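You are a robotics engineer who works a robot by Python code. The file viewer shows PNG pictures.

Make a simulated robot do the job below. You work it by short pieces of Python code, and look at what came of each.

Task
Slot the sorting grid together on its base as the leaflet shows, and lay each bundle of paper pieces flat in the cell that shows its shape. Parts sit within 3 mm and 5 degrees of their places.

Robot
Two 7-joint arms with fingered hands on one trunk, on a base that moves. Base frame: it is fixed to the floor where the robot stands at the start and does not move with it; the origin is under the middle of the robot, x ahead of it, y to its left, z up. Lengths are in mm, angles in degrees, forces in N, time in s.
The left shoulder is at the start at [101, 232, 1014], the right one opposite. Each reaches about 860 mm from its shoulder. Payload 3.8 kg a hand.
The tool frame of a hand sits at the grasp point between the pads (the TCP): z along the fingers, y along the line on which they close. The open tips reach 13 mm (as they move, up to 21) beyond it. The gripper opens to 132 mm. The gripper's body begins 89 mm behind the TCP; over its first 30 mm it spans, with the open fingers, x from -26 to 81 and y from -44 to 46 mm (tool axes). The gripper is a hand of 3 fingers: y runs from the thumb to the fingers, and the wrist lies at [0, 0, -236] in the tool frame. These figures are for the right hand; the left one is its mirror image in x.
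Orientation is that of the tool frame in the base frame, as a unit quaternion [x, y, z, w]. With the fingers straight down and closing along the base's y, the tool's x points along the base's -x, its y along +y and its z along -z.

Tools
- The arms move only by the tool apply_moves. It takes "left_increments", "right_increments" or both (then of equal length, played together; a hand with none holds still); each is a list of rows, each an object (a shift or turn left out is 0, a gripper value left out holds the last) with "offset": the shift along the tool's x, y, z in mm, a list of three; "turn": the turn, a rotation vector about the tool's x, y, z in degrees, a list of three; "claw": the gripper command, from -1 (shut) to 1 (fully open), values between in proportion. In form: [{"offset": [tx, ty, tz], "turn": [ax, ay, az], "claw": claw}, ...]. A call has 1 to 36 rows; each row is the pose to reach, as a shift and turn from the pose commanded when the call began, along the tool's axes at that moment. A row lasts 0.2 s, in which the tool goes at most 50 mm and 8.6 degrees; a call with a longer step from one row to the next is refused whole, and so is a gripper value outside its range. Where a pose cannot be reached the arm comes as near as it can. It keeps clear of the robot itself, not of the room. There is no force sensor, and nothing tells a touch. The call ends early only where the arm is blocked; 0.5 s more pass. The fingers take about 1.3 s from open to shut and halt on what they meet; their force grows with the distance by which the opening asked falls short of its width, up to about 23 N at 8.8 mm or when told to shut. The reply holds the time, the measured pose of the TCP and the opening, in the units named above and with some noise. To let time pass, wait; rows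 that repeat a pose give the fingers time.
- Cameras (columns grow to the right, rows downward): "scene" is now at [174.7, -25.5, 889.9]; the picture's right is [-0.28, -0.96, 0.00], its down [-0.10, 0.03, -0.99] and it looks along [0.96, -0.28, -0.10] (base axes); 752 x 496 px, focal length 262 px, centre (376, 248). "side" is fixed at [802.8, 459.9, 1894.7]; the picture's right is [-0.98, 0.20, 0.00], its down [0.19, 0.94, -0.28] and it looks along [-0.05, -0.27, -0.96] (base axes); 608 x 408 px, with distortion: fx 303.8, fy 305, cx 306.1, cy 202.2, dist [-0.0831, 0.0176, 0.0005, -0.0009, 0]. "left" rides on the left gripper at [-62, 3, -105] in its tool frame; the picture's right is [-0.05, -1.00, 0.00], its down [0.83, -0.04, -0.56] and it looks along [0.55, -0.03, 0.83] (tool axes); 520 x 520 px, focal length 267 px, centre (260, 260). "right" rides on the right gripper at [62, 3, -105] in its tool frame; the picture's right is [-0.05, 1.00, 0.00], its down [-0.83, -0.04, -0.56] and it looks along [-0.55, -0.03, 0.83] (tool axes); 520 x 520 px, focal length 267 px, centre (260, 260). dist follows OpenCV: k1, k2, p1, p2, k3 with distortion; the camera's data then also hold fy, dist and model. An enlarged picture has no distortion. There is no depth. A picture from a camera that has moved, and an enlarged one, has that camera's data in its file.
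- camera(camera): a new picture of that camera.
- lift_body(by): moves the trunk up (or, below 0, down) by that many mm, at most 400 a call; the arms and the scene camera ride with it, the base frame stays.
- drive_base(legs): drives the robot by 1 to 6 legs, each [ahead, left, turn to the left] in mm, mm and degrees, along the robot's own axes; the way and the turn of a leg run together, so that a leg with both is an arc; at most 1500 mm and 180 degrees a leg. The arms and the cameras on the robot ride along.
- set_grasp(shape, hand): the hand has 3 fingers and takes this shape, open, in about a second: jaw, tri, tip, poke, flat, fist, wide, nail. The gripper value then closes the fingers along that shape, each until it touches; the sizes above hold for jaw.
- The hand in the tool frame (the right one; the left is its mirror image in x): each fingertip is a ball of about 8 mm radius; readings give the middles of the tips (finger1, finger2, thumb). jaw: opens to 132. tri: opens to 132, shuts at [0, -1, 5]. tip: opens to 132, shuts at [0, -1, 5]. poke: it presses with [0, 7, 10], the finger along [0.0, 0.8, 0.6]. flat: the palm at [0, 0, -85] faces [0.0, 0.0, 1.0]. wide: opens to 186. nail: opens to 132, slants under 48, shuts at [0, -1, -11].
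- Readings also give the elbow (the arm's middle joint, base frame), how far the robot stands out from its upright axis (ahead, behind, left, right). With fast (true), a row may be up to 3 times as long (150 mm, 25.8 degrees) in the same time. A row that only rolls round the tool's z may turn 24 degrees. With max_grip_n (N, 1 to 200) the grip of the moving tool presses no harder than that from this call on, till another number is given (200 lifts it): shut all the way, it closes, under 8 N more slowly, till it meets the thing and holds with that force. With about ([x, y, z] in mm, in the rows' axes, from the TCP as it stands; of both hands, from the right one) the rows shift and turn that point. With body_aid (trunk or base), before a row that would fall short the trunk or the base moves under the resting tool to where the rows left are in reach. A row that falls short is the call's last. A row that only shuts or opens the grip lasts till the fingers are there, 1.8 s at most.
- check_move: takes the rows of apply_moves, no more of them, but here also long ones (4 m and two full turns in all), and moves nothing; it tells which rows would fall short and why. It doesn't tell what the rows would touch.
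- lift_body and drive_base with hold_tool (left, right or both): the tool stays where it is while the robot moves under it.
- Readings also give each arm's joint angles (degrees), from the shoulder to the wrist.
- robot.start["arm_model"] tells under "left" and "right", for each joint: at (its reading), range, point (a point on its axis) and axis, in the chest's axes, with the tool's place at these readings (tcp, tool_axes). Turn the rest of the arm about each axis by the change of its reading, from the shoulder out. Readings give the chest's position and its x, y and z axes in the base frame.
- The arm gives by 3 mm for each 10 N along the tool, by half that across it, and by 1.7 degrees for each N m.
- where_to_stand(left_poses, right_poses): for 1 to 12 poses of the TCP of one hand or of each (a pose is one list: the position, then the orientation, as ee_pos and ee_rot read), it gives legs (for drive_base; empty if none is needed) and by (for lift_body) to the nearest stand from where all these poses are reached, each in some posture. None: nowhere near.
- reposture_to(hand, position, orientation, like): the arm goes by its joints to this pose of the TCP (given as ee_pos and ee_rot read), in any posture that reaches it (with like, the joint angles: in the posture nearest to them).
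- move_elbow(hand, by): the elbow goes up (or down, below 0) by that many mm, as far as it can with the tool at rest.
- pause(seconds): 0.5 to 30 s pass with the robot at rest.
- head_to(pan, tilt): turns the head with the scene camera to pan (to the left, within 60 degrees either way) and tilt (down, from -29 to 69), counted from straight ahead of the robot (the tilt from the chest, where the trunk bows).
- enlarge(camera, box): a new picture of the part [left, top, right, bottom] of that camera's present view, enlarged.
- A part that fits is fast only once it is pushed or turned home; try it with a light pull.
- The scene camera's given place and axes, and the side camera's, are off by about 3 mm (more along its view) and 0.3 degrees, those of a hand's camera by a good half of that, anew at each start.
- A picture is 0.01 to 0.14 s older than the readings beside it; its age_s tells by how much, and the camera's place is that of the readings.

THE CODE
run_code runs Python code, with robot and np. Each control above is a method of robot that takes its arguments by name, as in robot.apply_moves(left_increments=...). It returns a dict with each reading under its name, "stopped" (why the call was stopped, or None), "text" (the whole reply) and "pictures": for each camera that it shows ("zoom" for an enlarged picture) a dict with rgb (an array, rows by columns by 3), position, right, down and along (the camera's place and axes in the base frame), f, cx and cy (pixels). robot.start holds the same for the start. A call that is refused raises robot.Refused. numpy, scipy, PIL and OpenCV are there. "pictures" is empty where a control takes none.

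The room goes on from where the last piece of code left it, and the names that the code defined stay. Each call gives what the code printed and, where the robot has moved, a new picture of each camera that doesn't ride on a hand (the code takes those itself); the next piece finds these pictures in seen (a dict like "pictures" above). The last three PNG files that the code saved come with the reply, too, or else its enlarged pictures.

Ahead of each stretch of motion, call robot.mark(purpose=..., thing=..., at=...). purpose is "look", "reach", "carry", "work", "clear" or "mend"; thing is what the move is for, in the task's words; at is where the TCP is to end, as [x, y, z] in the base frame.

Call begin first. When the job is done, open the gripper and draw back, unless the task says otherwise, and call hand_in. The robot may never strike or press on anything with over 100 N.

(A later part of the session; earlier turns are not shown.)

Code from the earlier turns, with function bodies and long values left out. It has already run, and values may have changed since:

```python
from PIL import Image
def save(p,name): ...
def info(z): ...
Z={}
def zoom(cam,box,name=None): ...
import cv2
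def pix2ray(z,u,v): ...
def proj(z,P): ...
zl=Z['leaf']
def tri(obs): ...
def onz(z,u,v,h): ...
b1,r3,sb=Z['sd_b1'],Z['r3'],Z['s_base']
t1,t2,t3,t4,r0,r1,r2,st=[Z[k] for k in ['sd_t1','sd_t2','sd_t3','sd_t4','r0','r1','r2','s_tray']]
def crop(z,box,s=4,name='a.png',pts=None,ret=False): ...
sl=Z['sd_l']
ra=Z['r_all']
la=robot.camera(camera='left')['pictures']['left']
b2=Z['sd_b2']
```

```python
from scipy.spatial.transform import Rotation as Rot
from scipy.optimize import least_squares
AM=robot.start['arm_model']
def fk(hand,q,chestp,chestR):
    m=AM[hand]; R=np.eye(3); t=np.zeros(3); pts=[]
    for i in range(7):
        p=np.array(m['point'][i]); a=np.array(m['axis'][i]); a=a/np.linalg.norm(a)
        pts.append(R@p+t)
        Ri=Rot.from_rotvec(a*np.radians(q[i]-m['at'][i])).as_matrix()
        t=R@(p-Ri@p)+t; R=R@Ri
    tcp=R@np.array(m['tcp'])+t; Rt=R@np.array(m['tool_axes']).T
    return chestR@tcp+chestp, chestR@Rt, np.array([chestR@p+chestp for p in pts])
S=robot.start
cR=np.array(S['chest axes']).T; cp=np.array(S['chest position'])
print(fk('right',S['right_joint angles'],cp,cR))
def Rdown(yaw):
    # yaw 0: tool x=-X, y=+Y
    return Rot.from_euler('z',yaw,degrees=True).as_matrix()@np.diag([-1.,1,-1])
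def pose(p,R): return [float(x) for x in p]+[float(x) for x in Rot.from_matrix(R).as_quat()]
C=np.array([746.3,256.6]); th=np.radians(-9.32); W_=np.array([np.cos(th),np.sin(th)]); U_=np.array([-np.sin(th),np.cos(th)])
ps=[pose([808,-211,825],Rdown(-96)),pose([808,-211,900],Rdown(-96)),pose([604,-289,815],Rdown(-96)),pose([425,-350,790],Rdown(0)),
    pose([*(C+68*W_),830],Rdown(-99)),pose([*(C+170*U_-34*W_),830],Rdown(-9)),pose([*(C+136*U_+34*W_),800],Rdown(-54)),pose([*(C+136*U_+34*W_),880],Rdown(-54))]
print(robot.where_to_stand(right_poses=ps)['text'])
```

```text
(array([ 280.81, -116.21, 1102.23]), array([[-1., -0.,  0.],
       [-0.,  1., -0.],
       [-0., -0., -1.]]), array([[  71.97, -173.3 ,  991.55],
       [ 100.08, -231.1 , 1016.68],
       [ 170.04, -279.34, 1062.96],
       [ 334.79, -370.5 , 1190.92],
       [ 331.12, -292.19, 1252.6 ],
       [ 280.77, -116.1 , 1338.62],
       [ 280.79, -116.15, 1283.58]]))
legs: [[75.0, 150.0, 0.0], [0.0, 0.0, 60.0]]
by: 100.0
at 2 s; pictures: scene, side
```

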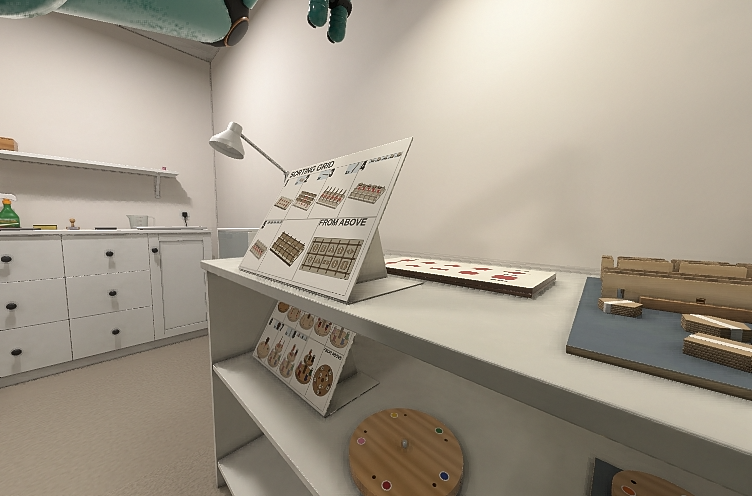

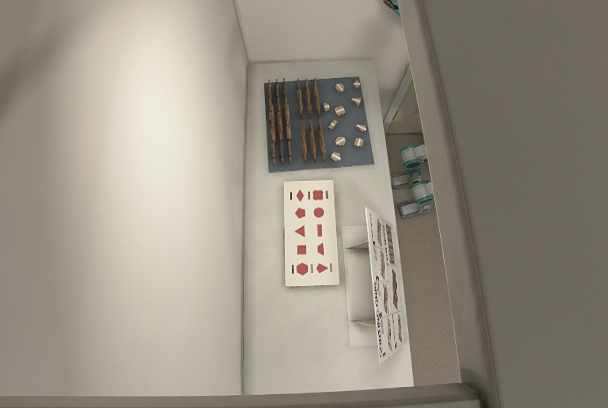

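```python
def chest_for(x,y,h,lift):
    Rz=Rot.from_euler('z',h,degrees=True).as_matrix()
    return np.array([x,y,0])+Rz@np.array([49.8,-2.4,1002.3+lift]), Rz@cR
rng=np.array(AM['right']['range'])
def ik(p,R,cp_,cR_,q0,elbow=None,wq=0.02):
    def res(q):
        P,Rt,pts=fk('right',q,cp_,cR_)
        r=[P-p,Rot.from_matrix(Rt@R.T).as_rotvec()*300,wq*(q-q0)]
        if elbow is not None: r.append(0.02*(pts[3]-elbow))
        return np.concatenate(r)
    s=least_squares(res,np.clip(q0,rng[:,0]+1,rng[:,1]-1),bounds=(rng[:,0],rng[:,1]))
    P,Rt,pts=fk('right',s.x,cp_,cR_)
    return s.x,np.linalg.norm(P-p),pts
LEAF=[np.array(p) for p in ([587,266,1044],[652,680,1043],[441,293,781],[504,704,783])]
leafpts=np.array([LEAF[0]*(1-a)*(1-b)+LEAF[1]*a*(1-b)+LEAF[2]*(1-a)*b+LEAF[3]*a*b for a in np.linspace(0,1,40) for b in np.linspace(0,1,30)])
def clear(pts):
    ch=[pts[1],pts[3],pts[5]]
    S_=np.array([ch[i]*(1-t)+ch[i+1]*t for i in range(2) for t in np.linspace(0,1,30)])
    return np.min(np.linalg.norm(S_[:,None]-leafpts[None],axis=2))
keys={'longfar':([808,-211,822],-96),'long1':([744,-204,822],-96),'shortR':([604,-289,815],-96),'diam':([425,-350,790],-45),'sq':([480,-60,790],-45),
'placeLong':([*(C+68*W_),825],-99),'crossL':([*(C+170*U_),825],-9),'crossR':([*(C-170*U_),825],-9),'hex':([*(C+136*U_+34*W_),803],-54),'kite':([*(C+136*U_-34*W_),803],-54)}
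q0=np.array(S['right_joint angles'])
for st_ in [(118,128,50,100),(125,150,45,100)]:
    cp_,cR_=chest_for(*st_); print(st_, fk('right',q0,cp_,cR_)[2][1])
    for k,(p,yaw) in keys.items():
        q,e,pts=ik(np.array(p,float),Rdown(yaw),cp_,cR_,q0)
        print(k,q.round(0),round(e,1),pts[3].round(0),'reach',np.linalg.norm(pts[5]-pts[1]).round(0),'leaf',clear(pts).round(0))
r=robot.check_move(right_increments=[{'offset':[-100,0,150]}]); print(r['text'])
```

```text
(118, 128, 50, 100) [ 358.25   50.13 1116.68]
longfar [ 119.  137. -124.   78.  113.  -65.   13.] 0.0 [ 533. -216. 1175.] reach 519.0 leaf 316.0
long1 [ 110.  147. -119.   96.  110.  -60.   19.] 0.0 [ 482. -235. 1199.] reach 461.0 leaf 315.0
shortR [  26.  134. -114.  110.   46.   35.   97.] 0.0 [ 580. -100. 1282.] reach 406.0 leaf 332.0
diam [  24.  107. -147.  114.   85.   63.   -5.] 0.0 [ 611. -156. 1157.] reach 389.0 leaf 332.0
sq [  77.  147. -124.  144.   81.  -21.    9.] 50.6 [ 483. -191. 1281.] reach 249.0 leaf 318.0
placeLong [103.  91. -84.  86. 100. -74.  77.] 0.0 [ 678.   -9. 1140.] reach 494.0 leaf 213.0
crossL [110.  63. -81.  64.  96. -81.  -6.] 0.0 [ 671.  147. 1105.] reach 558.0 leaf 129.0
crossR [  18.   63.   33.  117.   70. -115.  -15.] 0.0 [ 582. -150.  945.] reach 373.0 leaf 221.0
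hex [107.  67. -82.  64.  97. -78.  35.] 0.0 [ 678.  120. 1099.] reach 557.0 leaf 149.0
kite [107.  69. -81.  80.  93. -77.  49.] 0.0 [ 680.  109. 1102.] reach 513.0 leaf 124.0
(125, 150, 45, 100) [ 357.55   51.49 1116.68]
longfar [ 113.  131. -121.   78.  118.  -62.   11.] 0.0 [ 537. -208. 1186.] reach 520.0 leaf 315.0
long1 [ 118.  144. -119.   95.  104.  -65.   20.] 0.0 [ 473. -244. 1178.] reach 463.0 leaf 316.0
shortR [  70.  147. -125.  108.  155.  -30.  -27.] 0.0 [ 466. -185. 1296.] reach 414.0 leaf 319.0
diam [  32.  115. -147.  113.   78.   54.   -3.] 0.0 [ 586. -164. 1197.] reach 394.0 leaf 330.0
sq [-16. 147. -58. 144.  99.  29.  11.] 49.0 [ 617.   13. 1266.] reach 249.0 leaf 304.0
placeLong [104.  87. -82.  86.  98. -75.  77.] 0.0 [ 678.  -11. 1132.] reach 494.0 leaf 213.0
crossL [112.  58. -81.  64.  95. -81.  -6.] 0.0 [ 671.  147. 1103.] reach 558.0 leaf 129.0
crossR [  23.   65.   27.  117.   71. -114.  -15.] 0.0 [ 580. -151.  949.] reach 374.0 leaf 221.0
hex [109.  63. -82.  64.  96. -78.  35.] 0.0 [ 678.  119. 1097.] reach 557.0 leaf 148.0
kite [108.  65. -81.  80.  92. -78.  49.] 0.0 [ 680.  108. 1099.] reach 513.0 leaf 123.0
every row is in reach
right fingertips at the last pose, as now bent (base frame): [[369.0, -43.0, 947.0], [393.0, -43.0, 947.0], [381.0, -192.0, 948.0]]
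at 2 s; pictures: scene, side
```

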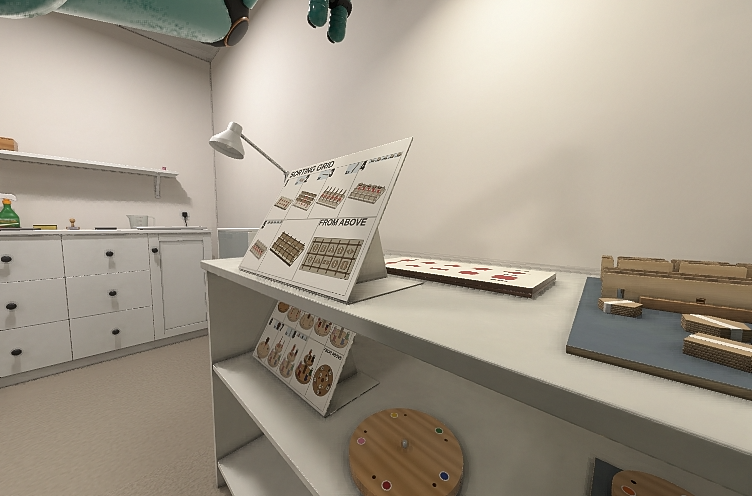

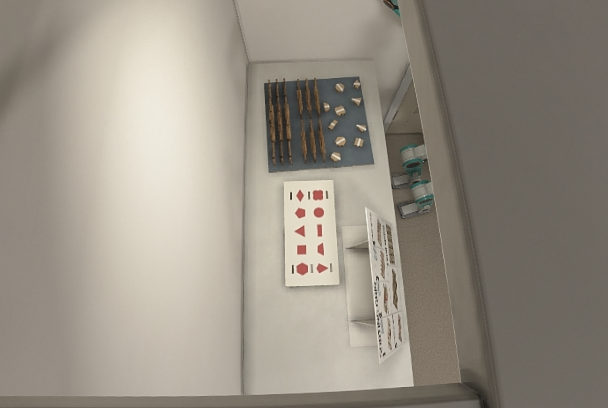

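```python
m_=AM['right']; AX=np.array(m_['axis']); AX/=np.linalg.norm(AX,axis=1)[:,None]; PT=np.array(m_['point']); AT=np.array(m_['at'])
def rodv(a,t):
    K=np.array([[0,-a[2],a[1]],[a[2],0,-a[0]],[-a[1],a[0],0]])
    return np.eye(3)+np.sin(t)[:,None,None]*K+(1-np.cos(t))[:,None,None]*(K@K)
def fkv(Q):
    n=len(Q); R=np.tile(np.eye(3),(n,1,1)); t=np.zeros((n,3)); pts=[];axs=[]
    for i in range(7):
        pts.append(R@PT[i]+t); axs.append(R@AX[i])
        Ri=rodv(AX[i],np.radians(Q[:,i]-AT[i]))
        t=np.einsum('nij,nj->ni',R,PT[i]-Ri@PT[i])+t; R=R@Ri
    return R@np.array(m_['tcp'])+t, R@np.array(m_['tool_axes']).T, np.stack(pts,1), np.stack(axs,1)
def ikv(P,R,Q,it=40):
    Q=Q.copy()
    for k in range(it):
        p,Rt,pts,axs=fkv(Q)
        e=np.concatenate([P-p,Rot.from_matrix(R@Rt.transpose(0,2,1)).as_rotvec()*300],1)
        J=np.concatenate([np.cross(axs,p[:,None]-pts),axs*300],2).transpose(0,2,1)
        dq=np.einsum('nij,ni->nj',J,np.linalg.solve(J@J.transpose(0,2,1)+100*np.eye(6),e[...,None])[...,0])
        dq=np.degrees(dq); s=np.minimum(1,20/np.maximum(1e-9,np.abs(dq).max(1)))
        Q=np.clip(Q+dq*s[:,None],rng[:,0],rng[:,1])
    p,Rt,pts,axs=fkv(Q)
    e=np.linalg.norm(np.concatenate([P-p,Rot.from_matrix(R@Rt.transpose(0,2,1)).as_rotvec()*300],1),axis=1)
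    return Q,e,pts
rs=np.random.RandomState(0)
seeds=np.column_stack([rs.uniform(20,150,24),rs.uniform(40,130,24),rs.uniform(-120,0,24),rs.uniform(50,120,24),rs.uniform(60,140,24),rs.uniform(-100,-50,24),rs.uniform(-40,40,24)])
from scipy.spatial import cKDTree
lt=cKDTree(leafpts)
def evalstand(st_,keys,verbose=False):
    cp_,cR_=chest_for(*st_); n=len(seeds)
    P=np.concatenate([np.tile(cR_.T@(np.array(p,float)-cp_),(n,1)) for p,y in keys.values()])
    R=np.concatenate([np.tile(cR_.T@(Rdown(y) if np.isscalar(y) else y),(n,1,1)) for p,y in keys.values()])
    Q,e,pts=ikv(P,R,np.tile(seeds,(len(keys),1)))
    pts=pts@cR_.T+cp_
    mar=np.minimum(Q-rng[:,0],rng[:,1]-Q)[:,:6]; mar[:,3]=np.minimum(Q[:,3]-25,144-Q[:,3]); mar=mar.min(1)
    tt=np.linspace(0,1,10)[None,:,None]
    S_=np.concatenate([pts[:,1:2]*(1-tt)+pts[:,3:4]*tt,pts[:,3:4]*(1-tt)+pts[:,5:6]*tt],1)
    cl=lt.query(S_.reshape(-1,3))[0].reshape(len(Q),-1).min(1)
    sc=np.where((e<1.5)&(Q[:,5]<0),np.minimum(mar,(cl-70)/2),-50).reshape(len(keys),n)
    if verbose:
        for i,k in enumerate(keys):
            j=i*n+sc[i].argmax(); print(k,Q[j].round(0),'elbow',pts[j,3].round(0),'cl',cl[j].round(0),'score',sc[i].max().round(0),'nfeas',(sc[i]>0).sum())
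    return sc.max(1)
keys['pent']=([555,0,790],-45); keys['kiteT']=([455,-125,790],-45); keys['sqUp']=([480,-60,880],-45)
import time; t0=time.time(); res=[]
for h in [0,15,30,45]:
  for d in [240,280,320]:
    for y in [150,200,250,300,350]:
      for lift in [50,120,180]:
        x=(362.5-d+0.15*y)/0.9887
        s=evalstand((x,y,h,lift),keys); res.append((s.min(),round(x),y,h,lift,d,list(keys)[s.argmin()]))
res.sort(reverse=True)
for r_ in res[:25]: print(r_)
print(time.time()-t0)
```

```text
(np.float64(5.089629783522383), 129, 300, 45, 180, 280, 'sqUp')
(np.float64(4.1503020455203625), 177, 350, 30, 180, 240, 'sqUp')
(np.float64(4.106677251338695), 177, 350, 45, 180, 240, 'sqUp')
(np.float64(4.084257408342893), 177, 350, 15, 180, 240, 'sqUp')
(np.float64(3.5362003352994975), 129, 300, 15, 120, 280, 'sqUp')
(np.float64(2.529806059025386), 81, 250, 45, 180, 320, 'longfar')
(np.float64(2.481215782266588), 177, 350, 15, 120, 240, 'sqUp')
(np.float64(2.0049049742891043), 81, 250, 30, 180, 320, 'longfar')
(np.float64(1.9974043302635494), 129, 300, 30, 180, 280, 'sqUp')
(np.float64(1.7947126131207938), 81, 250, 30, 120, 320, 'sqUp')
(np.float64(1.4896751270527488), 169, 300, 45, 180, 240, 'sqUp')
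(np.float64(0.005538143627603631), 129, 300, 15, 50, 280, 'sqUp')
(np.float64(0.0), 177, 350, 45, 120, 240, 'sqUp')
(np.float64(0.0), 177, 350, 45, 50, 240, 'sq')
(np.float64(0.0), 177, 350, 30, 120, 240, 'sqUp')
(np.float64(0.0), 177, 350, 30, 50, 240, 'sqUp')
(np.float64(0.0), 177, 350, 15, 50, 240, 'sqUp')
(np.float64(0.0), 169, 300, 45, 120, 240, 'sqUp')
(np.float64(0.0), 137, 350, 30, 50, 280, 'sqUp')
(np.float64(0.0), 129, 300, 45, 120, 280, 'sqUp')
(np.float64(0.0), 129, 300, 45, 50, 280, 'sq')
(np.float64(0.0), 129, 300, 30, 120, 280, 'sqUp')
(np.float64(0.0), 129, 300, 30, 50, 280, 'sqUp')
(np.float64(0.0), 81, 250, 45, 120, 320, 'sqUp')
(np.float64(0.0), 81, 250, 45, 50, 320, 'sqUp')
34.20239329338074
at 2 s; pictures: none, as the robot has not moved
```

```python
for st_ in [(129,300,15,120),(129,300,30,180),(129,300,45,180),(160,260,15,120),(170,260,0,120)]:
    cp_,cR_=chest_for(*st_); print(st_, fk('right',q0,cp_,cR_)[2][1])
    evalstand(st_,keys,True)
```

```text
(129, 300, 15, 120) [ 281.14   98.41 1136.68]
longfar [ 95.  83. -87.  34. 116. -76.  -8.] elbow [ 531. -114. 1117.] cl 335.0 score 9.0 nfeas 24
long1 [ 93. 100. -90.  66. 114. -67.   4.] elbow [ 466. -169. 1164.] cl 351.0 score 41.0 nfeas 24
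shortR [-14.  81.  39.  80.  87. -83.   2.] elbow [ 312. -238. 1089.] cl 380.0 score 32.0 nfeas 24
diam [-17.  48.  64.  93.  67. -99. -69.] elbow [ 165. -206.  991.] cl 381.0 score 16.0 nfeas 17
sq [-22.  69.  37. 137.  72. -85.  -2.] elbow [ 244. -240. 1063.] cl 342.0 score 7.0 nfeas 24
placeLong [118.  55. -95.  66. 102. -74.  58.] elbow [ 604.   47. 1139.] cl 180.0 score 41.0 nfeas 24
crossL [ 127.   28. -108.   47.  117.  -71.  -26.] elbow [ 589.  204. 1143.] cl 93.0 score 12.0 nfeas 12
crossR [ 118.   87. -102.  101.   98.  -66.  -29.] elbow [ 528. -109. 1180.] cl 222.0 score 43.0 nfeas 24
hex [ 124.   30. -112.   43.  121.  -69.   12.] elbow [ 594.  191. 1131.] cl 91.0 score 11.0 nfeas 20
kite [ 129.   36. -114.   68.  115.  -62.   29.] elbow [ 599.  163. 1168.] cl 97.0 score 14.0 nfeas 22
pent [ -6.  98.  16. 129.  81. -67.  13.] elbow [ 384. -215. 1144.] cl 268.0 score 15.0 nfeas 24
kiteT [-25.  55.  46. 133.  71. -91. -21.] elbow [ 172. -223. 1031.] cl 383.0 score 11.0 nfeas 22
sqUp [ -14.   66.   55.  140.   86. -105.   -2.] elbow [ 250. -236. 1040.] cl 351.0 score 4.0 nfeas 23
(129, 300, 30, 180) [ 328.13  144.65 1196.68]
longfar [ 66.  97. -92.  40. 146. -62. -18.] elbow [ 565.  -84. 1178.] cl 302.0 score 15.0 nfeas 15
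long1 [ -7.  81.  26.  65.  91. -75.   4.] elbow [ 458. -165. 1135.] cl 341.0 score 40.0 nfeas 19
shortR [-23.  57.  52.  77.  77. -83.  -7.] elbow [ 324. -194. 1094.] cl 346.0 score 32.0 nfeas 10
diam [-22.  30.  73.  82.  61. -93. -82.] elbow [ 202. -150. 1028.] cl 345.0 score 22.0 nfeas 2
sq [-34.  40.  39. 135.  60. -81. -16.] elbow [ 213. -179. 1088.] cl 342.0 score 9.0 nfeas 21
placeLong [104.  78. -93.  82.  98. -64.  65.] elbow [ 638.   39. 1188.] cl 199.0 score 51.0 nfeas 24
crossL [ 117.   54. -103.   71.  103.  -64.  -11.] elbow [ 653.  182. 1188.] cl 144.0 score 37.0 nfeas 24
crossR [ 20.  88.  -2. 106.  81. -77. -28.] elbow [ 521. -123. 1135.] cl 222.0 score 38.0 nfeas 24
hex [ 114.   56. -106.   68.  106.  -61.   26.] elbow [ 655.  165. 1179.] cl 149.0 score 39.0 nfeas 24
kite [ 125.   56. -121.   85.  107.  -50.   40.] elbow [ 652.  176. 1223.] cl 121.0 score 25.0 nfeas 24
pent [-27.  66.  29. 130.  65. -74.   5.] elbow [ 352. -197. 1122.] cl 268.0 score 14.0 nfeas 23
kiteT [-33.  28.  48. 128.  61. -86. -36.] elbow [ 159. -148. 1063.] cl 349.0 score 16.0 nfeas 15
sqUp [ -29.   36.   59.  142.   72. -102.  -18.] elbow [ 206. -169. 1065.] cl 347.0 score 2.0 nfeas 2
(129, 300, 45, 180) [ 361.55  201.49 1196.68]
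longfar [  2.  69.  57.  35.  60. -88. -18.] elbow [ 547.  -67. 1082.] cl 262.0 score 10.0 nfeas 2
long1 [-22.  60.  54.  63.  79. -83.  -4.] elbow [ 459. -124. 1102.] cl 291.0 score 32.0 nfeas 4
shortR [-28.  40.  68.  70.  71. -87. -19.] elbow [ 347. -138. 1076.] cl 294.0 score 28.0 nfeas 2
diam [-28.  20.  84.  68.  61. -90. -94.] elbow [ 251. -107. 1039.] cl 294.0 score 25.0 nfeas 2
sq [-38.  12.  52. 132.  59. -85. -35.] elbow [ 185.  -89. 1065.] cl 297.0 score 12.0 nfeas 2
placeLong [ 51.  98. -43.  93.  95. -64.  67.] elbow [ 645.   35. 1190.] cl 202.0 score 49.0 nfeas 24
crossL [ 110.   80. -101.   90.   98.  -60.   -4.] elbow [ 687.  177. 1206.] cl 158.0 score 44.0 nfeas 24
crossR [-17.  66.  38. 112.  74. -84. -34.] elbow [ 496. -107. 1101.] cl 222.0 score 31.0 nfeas 24
hex [102.  82. -97.  86.  98. -59.  34.] elbow [ 686.  155. 1190.] cl 170.0 score 50.0 nfeas 24
kite [ 106.   84. -101.  101.   91.  -57.   49.] elbow [ 685.  151. 1203.] cl 125.0 score 28.0 nfeas 24
pent [-35.  33.  44. 131.  61. -82. -12.] elbow [ 295. -136. 1084.] cl 268.0 score 13.0 nfeas 15
kiteT [-34.   4.  63. 123.  61. -90. -52.] elbow [ 163.  -61. 1040.] cl 296.0 score 21.0 nfeas 2
sqUp [ -30.    9.   75.  139.   70. -109.  -36.] elbow [ 194.  -76. 1031.] cl 295.0 score 5.0 nfeas 1
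(160, 260, 15, 120) [ 312.14   58.41 1136.68]
longfar [ 96.  94. -89.  61. 112. -70.   7.] elbow [ 524. -190. 1151.] cl 350.0 score 36.0 nfeas 24
long1 [ 36. 101. -22.  80. 101. -72.  18.] elbow [ 459. -235. 1143.] cl 363.0 score 43.0 nfeas 24
shortR [-20.  75.  46.  95.  84. -84.  10.] elbow [ 307. -282. 1084.] cl 381.0 score 31.0 nfeas 24
diam [ -21.   40.   65.  105.   67. -101.  -64.] elbow [ 156. -227.  982.] cl 381.0 score 14.0 nfeas 13
sq [ 81. 127. -96. 144.  66. -46.  22.] elbow [ 373. -238. 1245.] cl 352.0 score -50.0 nfeas 0
placeLong [ 123.   53. -103.   72.  107.  -69.   66.] elbow [ 636.   26. 1161.] cl 198.0 score 44.0 nfeas 24
crossL [ 128.   24. -108.   48.  116.  -71.  -20.] elbow [ 611.  187. 1144.] cl 105.0 score 17.0 nfeas 22
crossR [ 93.  84. -68. 109.  88. -79. -18.] elbow [ 559. -157. 1121.] cl 222.0 score 35.0 nfeas 24
hex [ 126.   26. -112.   46.  120.  -68.   19.] elbow [ 619.  169. 1136.] cl 112.0 score 21.0 nfeas 23
kite [ 130.   31. -113.   68.  115.  -62.   35.] elbow [ 623.  150. 1168.] cl 107.0 score 19.0 nfeas 23
pent [ -4. 114.   7. 137.  80. -53.  28.] elbow [ 458. -218. 1208.] cl 268.0 score 7.0 nfeas 24
kiteT [-28.  53.  43. 143.  68. -90. -13.] elbow [ 188. -260. 1036.] cl 383.0 score 1.0 nfeas 3
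sqUp [ 94. 145. -86. 144.  94. -59.   2.] elbow [ 279. -229. 1272.] cl 351.0 score -50.0 nfeas 0
(170, 260, 0, 120) [ 264.78   25.9  1136.68]
longfar [107.  69. -88.  47. 105. -77.   6.] elbow [ 517. -183. 1120.] cl 398.0 score 22.0 nfeas 24
long1 [111.  84. -97.  74. 106. -69.  18.] elbow [ 463. -233. 1157.] cl 405.0 score 46.0 nfeas 24
shortR [ 37. 105. -27.  93. 103. -66.  13.] elbow [ 328. -293. 1167.] cl 417.0 score 42.0 nfeas 24
diam [-15.  62.  46. 106.  74. -92. -53.] elbow [ 134. -280. 1023.] cl 431.0 score 23.0 nfeas 24
sq [-12. 132.   9. 139.  79. -39.  27.] elbow [ 394. -225. 1261.] cl 342.0 score 5.0 nfeas 8
placeLong [120.  26. -89.  47.  98. -79.  55.] elbow [ 589.   54. 1112.] cl 169.0 score 22.0 nfeas 23
crossL [124. -11. -83.   2.  96. -83. -42.] elbow [ 504.  242. 1091.] cl 37.0 score -50.0 nfeas 0
crossR [ 123.   61. -100.   96.   98.  -68.  -23.] elbow [ 548. -132. 1169.] cl 222.0 score 47.0 nfeas 23
hex [121.  -8. -85.   2.  97. -81.  -1.] elbow [ 518.  222. 1078.] cl 27.0 score -50.0 nfeas 0
kite [ 128.    5. -108.   39.  117.  -71.   21.] elbow [ 555.  172. 1122.] cl 61.0 score -5.0 nfeas 0
pent [ 56.  73. -31. 131.  71. -95.  19.] elbow [ 399. -255. 1009.] cl 268.0 score 13.0 nfeas 24
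kiteT [-12.  86.  23. 138.  74. -77.  -0.] elbow [ 231. -309. 1100.] cl 411.0 score 6.0 nfeas 24
sqUp [  6. 101.  25. 143.  93. -81.  14.] elbow [ 305. -298. 1161.] cl 351.0 score 1.0 nfeas 2
at 2 s; pictures: none, as the robot has not moved
```

```python
B0={'circle':onz(t3,237,121,793),'diamond':onz(t3,338,100,793),'triangle':onz(t3,340,201,793),'trapezoid':onz(t3,158,236,793),'quatre':onz(t3,238,260,793),
'rect':onz(t4,196,91,793),'kite':onz(t4,368,108,793),'hexagon':onz(t4,242,190,793),'square':onz(t4,351,195,793),'pentagon':onz(t4,212,282,793)}
for k,v in B0.items(): print(k,v)
seeds=np.column_stack([rs.uniform(-30,140,40),rs.uniform(30,130,40),np.zeros(40),rs.uniform(50,120,40),rs.uniform(60,120,40),rs.uniform(-100,-50,40),rs.uniform(-40,40,40)])
seeds[:,2]=20-seeds[:,0]+rs.uniform(-20,20,40)
for k in ['sq','sqUp','pent','kiteT','diam']: keys.pop(k)
for k in ['square','pentagon','kite','diamond','hexagon']:
    keys['T'+k]=([*B0[k][:2],790],-45); keys['U'+k]=([*B0[k][:2],840],-45)
keys['longfar']=([808,-211,870],-96)
res=[]
for h in [15,25,35]:
  for x in [100,125,150,175]:
    for y in [270,310,350]:
      for lift in [160]:
        s=evalstand((x,y,h,lift),keys); res.append((round(s.min(),1),x,y,h,lift,round(362.5-0.9887*x+0.15*y),list(keys)[s.argmin()]))
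res.sort(reverse=True)
for r_ in res[:14]: print(r_)
```

```text
circle [ 496.83 -329.54  793.  ]
diamond [ 419.51 -332.56  793.  ]
triangle [ 439.04 -248.61  793.  ]
trapezoid [ 574.72 -246.15  793.  ]
quatre [ 522.69 -215.56  793.  ]
rect [ 566.63 -157.27  793.  ]
kite [ 453.62 -121.17  793.  ]
hexagon [552.75 -77.48 793.  ]
square [481.24 -59.31 793.  ]
pentagon [587.85 -15.28 793.  ]
(np.float64(8.8), 150, 350, 25, 160, 267, 'Usquare')
(np.float64(8.1), 150, 350, 35, 160, 267, 'longfar')
(np.float64(7.7), 175, 350, 35, 160, 242, 'Usquare')
(np.float64(6.6), 175, 350, 15, 160, 242, 'Usquare')
(np.float64(6.5), 125, 310, 35, 160, 285, 'Usquare')
(np.float64(6.5), 125, 310, 25, 160, 285, 'Usquare')
(np.float64(5.9), 175, 350, 25, 160, 242, 'Usquare')
(np.float64(5.5), 100, 270, 25, 160, 304, 'Usquare')
(np.float64(4.9), 150, 310, 15, 160, 261, 'Usquare')
(np.float64(4.5), 100, 270, 35, 160, 304, 'Usquare')
(np.float64(3.7), 150, 310, 35, 160, 261, 'Usquare')
(np.float64(3.2), 150, 310, 25, 160, 261, 'Usquare')
(np.float64(1.7), 125, 270, 25, 160, 279, 'Usquare')
(np.float64(1.2), 175, 310, 35, 160, 236, 'Usquare')
at 2 s; pictures: none, as the robot has not moved
```

```python
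print(evalstand((135,310,26,160),keys,True).min())
robot.mark(purpose='reach',thing='first long strip of the sorting grid',at=[744,-204,822])
r=robot.lift_body(by=160); print(r['stopped'],r['chest position'],r['chest axes'],r['right_ee_pos'],r['left_ee_pos'])
r=robot.drive_base(legs=[[198,272,25.7]]); print(r['text'])
r=robot.head_to(pan=-52,tilt=25); print(r['stopped'],r['head pan, tilt'])
last=r
```

```text
longfar [ 82. 101. -93.  44. 133. -69. -13.] elbow [ 545.  -98. 1193.] cl 306.0 score 19.0 nfeas 37
long1 [ -3.  88.  19.  65.  96. -74.   4.] elbow [ 458. -165. 1137.] cl 338.0 score 40.0 nfeas 39
shortR [-28.  66.  48.  78.  86. -78.  -5.] elbow [ 325. -203. 1116.] cl 346.0 score 37.0 nfeas 34
placeLong [111.  75. -98.  81. 100. -65.  64.] elbow [ 634.   39. 1182.] cl 197.0 score 49.0 nfeas 34
crossL [ 122.   50. -108.   70.  108.  -63.  -13.] elbow [ 646.  184. 1186.] cl 141.0 score 35.0 nfeas 36
crossR [ 32.  91. -13. 107.  84. -77. -28.] elbow [ 520. -123. 1132.] cl 222.0 score 37.0 nfeas 40
hex [ 116.   53. -103.   67.  104.  -64.   26.] elbow [ 649.  159. 1163.] cl 141.0 score 35.0 nfeas 34
kite [ 125.   54. -116.   84.  106.  -55.   40.] elbow [ 647.  162. 1203.] cl 119.0 score 24.0 nfeas 34
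Tsquare [-55.  69.  40. 135.  67. -54.  -1.] elbow [ 294. -204. 1209.] cl 341.0 score 9.0 nfeas 38
Usquare [-57.  62.  52. 139.  76. -64.  -6.] elbow [ 257. -202. 1214.] cl 344.0 score 5.0 nfeas 35
Tpentagon [-35.  84.  34. 123.  77. -62.   4.] elbow [ 396. -191. 1174.] cl 282.0 score 21.0 nfeas 40
Upentagon [-35.  78.  46. 127.  81. -74.   1.] elbow [ 369. -199. 1165.] cl 283.0 score 17.0 nfeas 40
Tkite [-51.  51.  42. 129.  71. -62. -23.] elbow [ 203. -194. 1173.] cl 351.0 score 15.0 nfeas 36
Ukite [-52.  46.  54. 133.  77. -72. -26.] elbow [ 178. -186. 1173.] cl 351.0 score 11.0 nfeas 25
Tdiamond [-34.  37.  61.  89.  75. -82. -73.] elbow [ 173. -170. 1073.] cl 347.0 score 32.0 nfeas 18
Udiamond [-38.  39.  66.  92.  79. -87. -71.] elbow [ 167. -175. 1100.] cl 348.0 score 28.0 nfeas 19
Thexagon [-44.  73.  40. 122.  77. -61.  -9.] elbow [ 328. -205. 1177.] cl 346.0 score 22.0 nfeas 40
Uhexagon [-45.  68.  52. 126.  81. -71. -12.] elbow [ 303. -207. 1177.] cl 347.0 score 18.0 nfeas 39
5.115189691990992
None [2.1, 0.8, 1165.8] [[0.9752, 0.0, -0.2215], [0.0, 1.0, -0.0001], [0.2215, 0.0001, 0.9752]] [281.8, -116.0, 1261.1] [339.8, 153.9, 1230.7]
t: 7.5
left_ee_pos: [377.2, 586.6, 1231.1]
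left_ee_rot: [-0.213, 0.977, 0.0, -0.001]
left_grip_width: 131.8
left_shape: jaw
left_fingertips: [[-12.0, 73.8, 4.8], [12.5, 74.7, 4.4], [-0.1, -76.2, 3.7]]
left_joint angles: [118.7, 65.0, -52.0, 107.2, -53.8, 115.3, -8.3]
left_elbow: [216.8, 793.2, 1328.9]
right_ee_pos: [437.0, 315.8, 1261.3]
right_ee_rot: [-0.213, 0.977, 0.0, 0.0]
right_grip_width: 131.5
right_shape: jaw
right_fingertips: [[11.5, 73.1, 5.0], [-11.6, 74.0, 4.6], [0.3, -75.6, 3.6]]
right_joint angles: [125.2, 59.7, -48.7, 109.1, 134.3, -115.2, 4.6]
right_elbow: [542.8, 78.2, 1352.8]
trunk travel left (down, up): [-460.0, 21.0]
robot x, y, heading: [129.5, 305.0, 24.7]
stands out: [426.0, 280.0, 481.0, 449.0]
chest position: [134.5, 306.1, 1165.5]
chest axes: [[0.8868, 0.406, -0.2207], [-0.4163, 0.9092, -0.0001], [0.2006, 0.0919, 0.9754]]
head pan, tilt: [34.4, 5.1]
None [-45.7, 25.1]
at 9 s; pictures: scene, side
```

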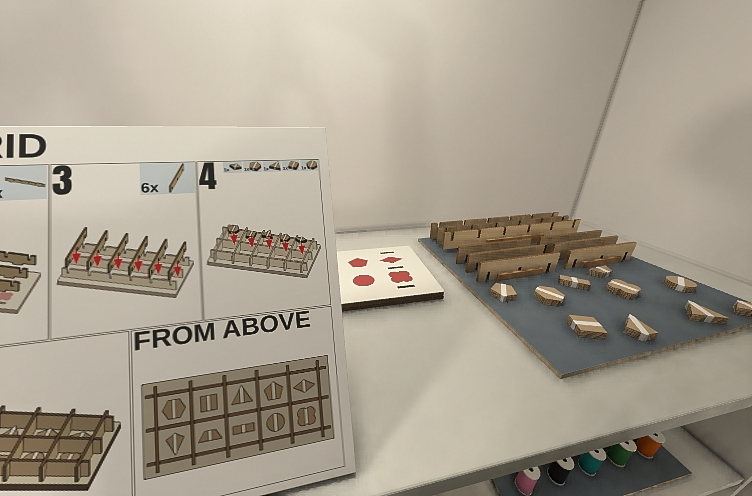

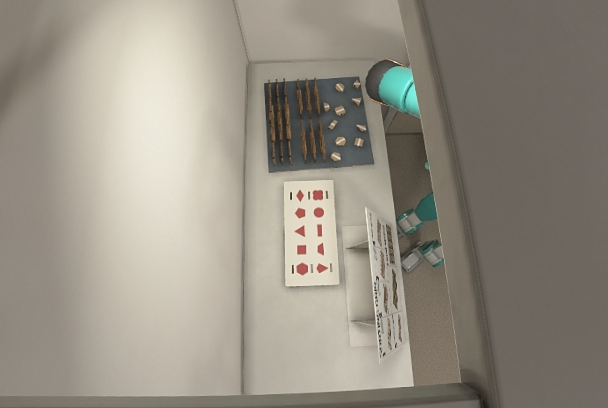

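```python
def chest_now(r): return np.array(r['chest position']),np.array(r['chest axes']).T
cpN,cRN=chest_now(last)
print(fk('right',last['right_joint angles'],cpN,cRN))
def chest_for(dx,dy,dh,dz):
    Rz=Rot.from_euler('z',dh,degrees=True).as_matrix()
    return cpN+np.array([dx,dy,dz]),Rz@cRN
print(evalstand((0,0,0,0),keys,True).min())
print(evalstand((45,20,0,0),keys,True).min())
print(info(seen['scene']))
Z['leafB']=zoom('scene',[125,330,345,490],'a.png')
Z['leafC']=zoom('scene',[45,150,335,330],'b.png')
Z['r_b']=robot.camera(camera='right')['pictures']['right']; save(Z['r_b'],'c.png')
```

```text
(array([ 437.31,  316.46, 1262.26]), array([[-0.91, -0.42,  0.  ],
       [-0.42,  0.91, -0.  ],
       [-0.  , -0.  , -1.  ]]), array([[ 224.35,  156.01, 1161.09],
       [ 270.01,  111.45, 1187.4 ],
       [ 354.34,   94.85, 1231.87],
       [ 546.13,   78.85, 1353.46],
       [ 526.59,  156.72, 1412.67],
       [ 436.97,  316.46, 1498.63],
       [ 437.06,  316.44, 1443.6 ]]))
longfar [ 67.  76. -76.  14. 114. -81. -18.] elbow [ 545.  -64. 1140.] cl 322.0 score -50.0 nfeas 0
long1 [ 61.  94. -90.  56. 126. -60.  -3.] elbow [ 484. -137. 1191.] cl 368.0 score 31.0 nfeas 38
shortR [-29.  77.  27.  73.  88. -76.  -2.] elbow [ 322. -222. 1125.] cl 401.0 score 37.0 nfeas 36
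placeLong [ 86.  55. -86.  59.  98. -72.  54.] elbow [ 592.   65. 1150.] cl 173.0 score 34.0 nfeas 36
crossL [  99.   29. -106.   40.  117.  -69.  -30.] elbow [ 576.  222. 1158.] cl 96.0 score 13.0 nfeas 9
crossR [ 69.  86. -76.  96.  92. -66. -31.] elbow [ 520. -100. 1181.] cl 222.0 score 48.0 nfeas 40
hex [  96.   29. -110.   32.  122.  -68.    6.] elbow [ 576.  216. 1138.] cl 83.0 score 7.0 nfeas 6
kite [ 102.   37. -114.   62.  116.  -58.   26.] elbow [ 588.  181. 1187.] cl 98.0 score 14.0 nfeas 10
Tsquare [-50.  80.  26. 130.  70. -62.   2.] elbow [ 286. -231. 1174.] cl 341.0 score 14.0 nfeas 39
Usquare [-53.  74.  39. 133.  76. -72.  -1.] elbow [ 258. -234. 1173.] cl 344.0 score 11.0 nfeas 40
Tpentagon [-12.  87.  -1. 116.  77. -68.   4.] elbow [ 385. -202. 1142.] cl 282.0 score 28.0 nfeas 40
Upentagon [-33. 100.  18. 118.  88. -62.   4.] elbow [ 393. -193. 1218.] cl 283.0 score 26.0 nfeas 40
Tkite [-47.  55.  35. 126.  67. -79. -20.] elbow [ 180. -220. 1096.] cl 407.0 score 18.0 nfeas 38
Ukite [-52.  57.  45. 130.  74. -82. -19.] elbow [ 177. -225. 1124.] cl 408.0 score 14.0 nfeas 38
Tdiamond [-40.  43.  55.  90.  67. -89. -67.] elbow [ 154. -195. 1042.] cl 405.0 score 26.0 nfeas 18
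Udiamond [-43.  45.  61.  94.  71. -94. -65.] elbow [ 150. -203. 1065.] cl 406.0 score 21.0 nfeas 36
Thexagon [-35.  81.  20. 116.  77. -67.  -7.] elbow [ 321. -224. 1147.] cl 346.0 score 28.0 nfeas 39
Uhexagon [-41.  80.  33. 119.  81. -74.  -8.] elbow [ 308. -227. 1162.] cl 347.0 score 25.0 nfeas 40
-50.0
longfar [ 65.  92. -90.  42. 127. -70. -11.] elbow [ 541. -106. 1191.] cl 321.0 score 17.0 nfeas 37
long1 [ 31. 101. -60.  66. 122. -58.  -1.] elbow [ 489. -147. 1203.] cl 336.0 score 41.0 nfeas 40
shortR [-33.  67.  39.  77.  80. -82.  -5.] elbow [ 321. -205. 1098.] cl 358.0 score 33.0 nfeas 36
placeLong [ 90.  64. -96.  77. 101. -65.  63.] elbow [ 630.   43. 1183.] cl 196.0 score 50.0 nfeas 35
crossL [ 103.   39. -110.   65.  112.  -61.  -17.] elbow [ 634.  196. 1194.] cl 138.0 score 34.0 nfeas 33
crossR [ 38.  87. -40. 106.  84. -74. -28.] elbow [ 524. -122. 1146.] cl 222.0 score 38.0 nfeas 40
hex [  97.   42. -105.   61.  109.  -62.   23.] elbow [ 639.  171. 1170.] cl 136.0 score 33.0 nfeas 36
kite [ 106.   43. -117.   80.  111.  -52.   37.] elbow [ 636.  174. 1214.] cl 117.0 score 24.0 nfeas 35
Tsquare [-51.  61.  30. 134.  64. -73.  -8.] elbow [ 241. -208. 1125.] cl 341.0 score 10.0 nfeas 38
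Usquare [-58.  63.  42. 138.  72. -75.  -8.] elbow [ 237. -210. 1160.] cl 344.0 score 6.0 nfeas 37
Tpentagon [-34.  90.  13. 122.  76. -60.   5.] elbow [ 402. -193. 1179.] cl 282.0 score 22.0 nfeas 39
Upentagon [-41.  86.  30. 125.  81. -71.   2.] elbow [ 377. -201. 1178.] cl 283.0 score 19.0 nfeas 40
Tkite [-50.  43.  40. 129.  64. -82. -29.] elbow [ 164. -176. 1079.] cl 363.0 score 15.0 nfeas 36
Ukite [-54.  45.  49. 133.  72. -86. -28.] elbow [ 162. -183. 1105.] cl 364.0 score 11.0 nfeas 33
Tdiamond [-42.  38.  60.  89.  66. -90. -74.] elbow [ 173. -164. 1037.] cl 360.0 score 24.0 nfeas 18
Udiamond [-47.  41.  64.  93.  72. -93. -72.] elbow [ 166. -174. 1070.] cl 362.0 score 19.0 nfeas 29
Thexagon [-42.  70.  28. 121.  72. -72. -11.] elbow [ 304. -211. 1125.] cl 346.0 score 23.0 nfeas 39
Uhexagon [-46.  69.  40. 125.  77. -79. -12.] elbow [ 293. -213. 1138.] cl 347.0 score 19.0 nfeas 40
5.890337430464712
{'position': [316.2, 316.7, 1046.4], 'right': [-0.3606, -0.9327, 0.0], 'down': [-0.3952, 0.1528, -0.9058], 'along': [0.8449, -0.3266, -0.4237], 'f': 261.8, 'cx': 376.0, 'cy': 248.0, 'age_s': 0.043}
at 9 s; pictures: a.png, b.png, c.png
```

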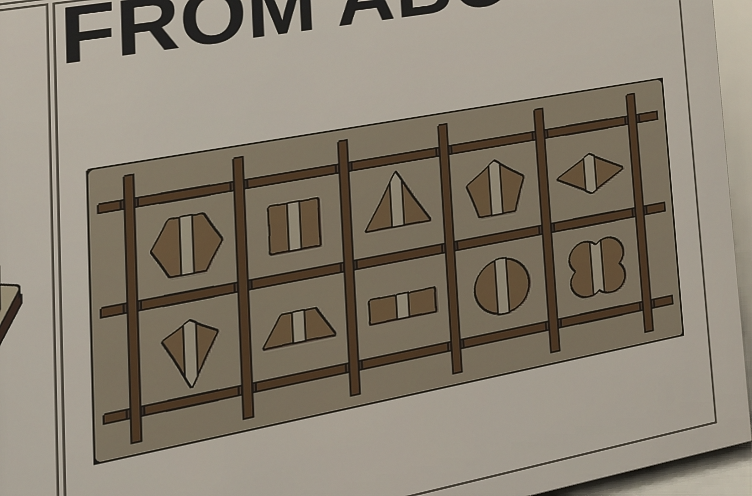

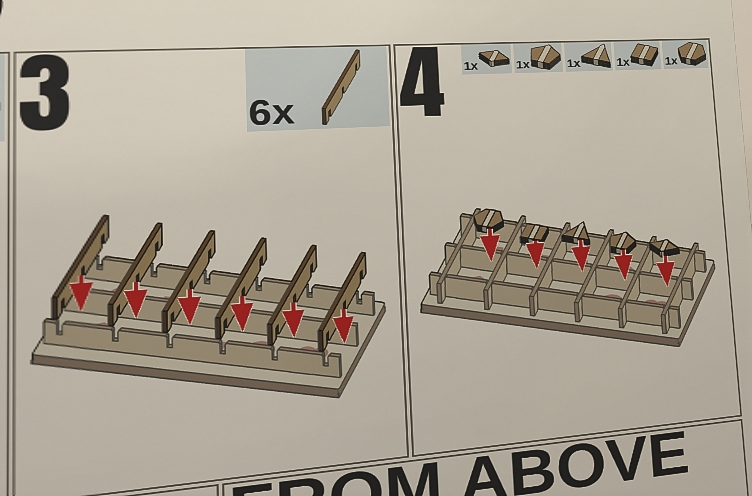

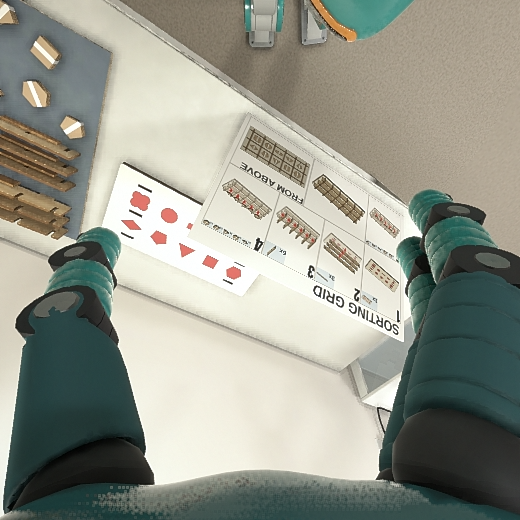

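```python
Z['rB_base']=zoom('right',[100,150,260,310])
Z['rB_tray']=zoom('right',[0,0,130,130])
Z['rB_tray2']=zoom('right',[0,110,130,240])
Z['sB_base']=zoom('scene',[330,235,455,318])
Z['sB_t1']=zoom('scene',[420,200,545,283]);Z['sB_t2']=zoom('scene',[520,200,645,283]);Z['sB_t3']=zoom('scene',[470,240,595,323])
print(onz(Z['r_b'],262,46,20),onz(Z['r_b'],313,45,20),onz(Z['r_b'],352,40,1040))
h=np.radians(24.7); d=np.array([50,8]); leg=[d[0]*np.cos(h)+d[1]*np.sin(h),-d[0]*np.sin(h)+d[1]*np.cos(h),0]
r=robot.drive_base(legs=[[float(x) for x in leg]]); last=r
print(r['stopped'],r['robot x, y, heading'],r['chest position'],r['right_ee_pos'],r['right_ee_rot'])
save(Z['sB_t1'],'a.png');save(Z['sB_t3'],'b.png');save(Z['sB_base'],'c.png')
```

```text
[268.28 256.27  20.  ] [191.07 442.    20.  ] [ 315.95  361.29 1040.  ]
stopped in leg 1: the robot was blocked (the scanner: something stands in the base's way); the commanded pose is now the measured one [145.0, 307.4, 24.4] [145.7, 307.7, 1165.5] [449.6, 317.1, 1260.6] [-0.213, 0.977, 0.0, 0.0]
at 12 s; pictures: scene, side, a.png, b.png, c.png
```

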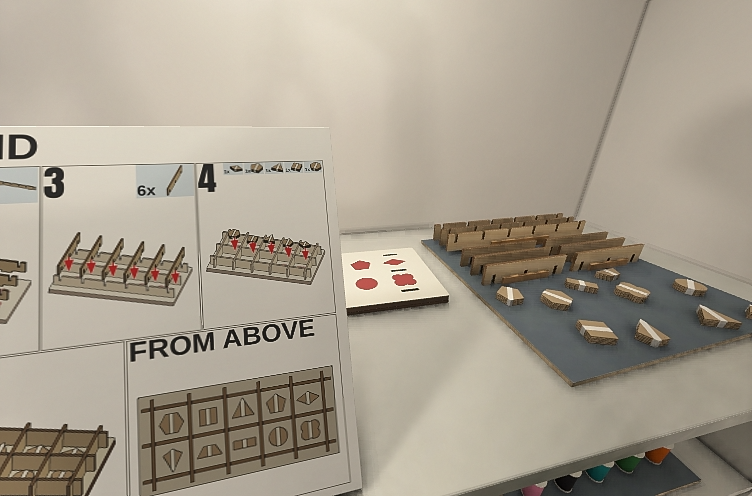

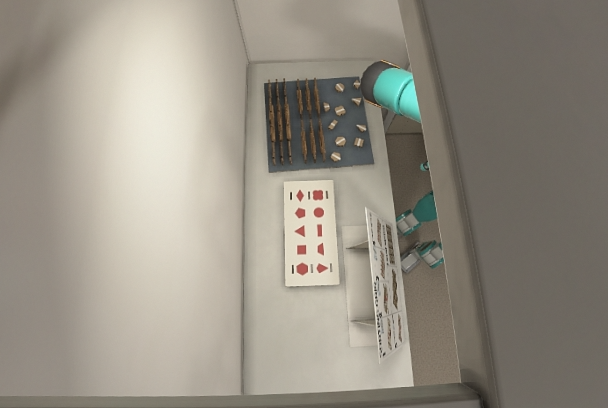

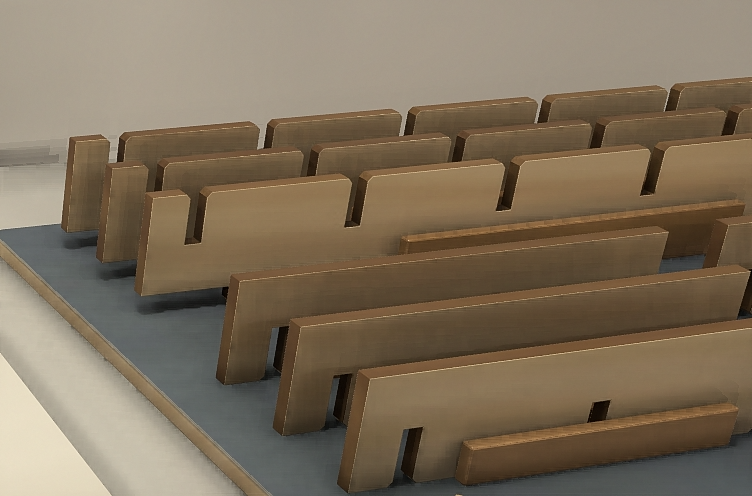

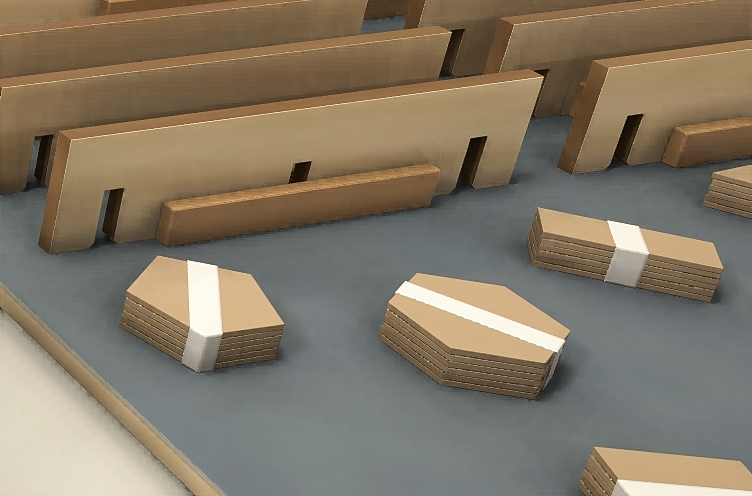

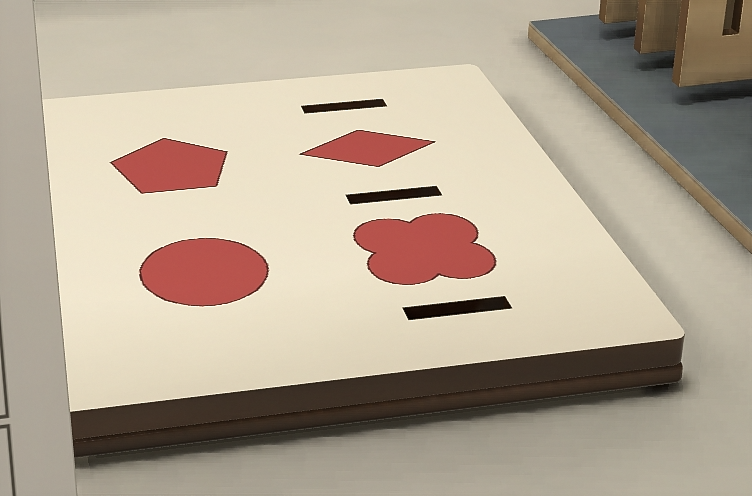

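```python
cpN,cRN=chest_now(last); rx,ry,rh=last['robot x, y, heading']
def chest_for(dx,dy,dh,dl):
    Rz=Rot.from_euler('z',dh,degrees=True).as_matrix(); Rh=Rot.from_euler('z',rh,degrees=True).as_matrix()
    c=np.array([rx,ry,0]); 
    p=cpN-c+Rh@np.array([-dl*53/160,0,dl*163/160]); R=cRN@Rot.from_euler('y',-dl*19.7/160,degrees=True).as_matrix()
    return c+Rz@p+np.array([dx,dy,0]),Rz@R
keys['longfar']=([808,-211,850],-96)
keys['longfarLean']=([808,-211,850],Rdown(-96)@Rot.from_euler('y',-12,degrees=True).as_matrix())
print(keys['longfarLean'][1][:,2])
print(list(keys))
for st_ in [(0,0,0,0),(0,0,12,0),(0,0,0,-50),(0,0,10,-30),(0,0,20,0)]:
    print(st_,evalstand(st_,keys).round(0))
ps=[pose(p,Rdown(y) if np.isscalar(y) else y) for k,(p,y) in keys.items() if k in ['longfar','crossL','hex','kite','Tsquare','Usquare','Tdiamond','placeLong','shortR']]
print(robot.where_to_stand(right_poses=ps)['text'])
```

```text
[-0.02 -0.21 -0.98]
['longfar', 'long1', 'shortR', 'placeLong', 'crossL', 'crossR', 'hex', 'kite', 'Tsquare', 'Usquare', 'Tpentagon', 'Upentagon', 'Tkite', 'Ukite', 'Tdiamond', 'Udiamond', 'Thexagon', 'Uhexagon', 'longfarLean']
(0, 0, 0, 0) [-3. 35. 36. 39. 19. 46. 16. 17. 13.  9. 26. 24. 16. 12. 25. 21. 26. 23. 16.]
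(0, 0, 12, 0) [13. 38. 27. 50. 36. 39. 37. 24. 10.  6. 22. 18. 15. 11. 22. 16. 22. 18. 27.]
(0, 0, 0, -50) [13. 41. 31. 46. 22. 39. 24. 19.  7.  4. 21. 19. 11.  9. 23. 18. 21. 19. 26.]
(0, 0, 10, -30) [17. 38. 27. 48. 35. 37. 36. 24.  7.  4. 19. 16. 12. 10. 21. 14. 20. 17. 30.]
(0, 0, 20, 0) [15. 32. 22. 55. 41. 36. 42. 27. 10.  6. 20. 16. 16. 12. 20. 16. 21. 17. 28.]
legs: [[-75.0, -75.0, 0.0], [0.0, 0.0, 30.0]]
by: 0.0
at 12 s; pictures: scene, side
```

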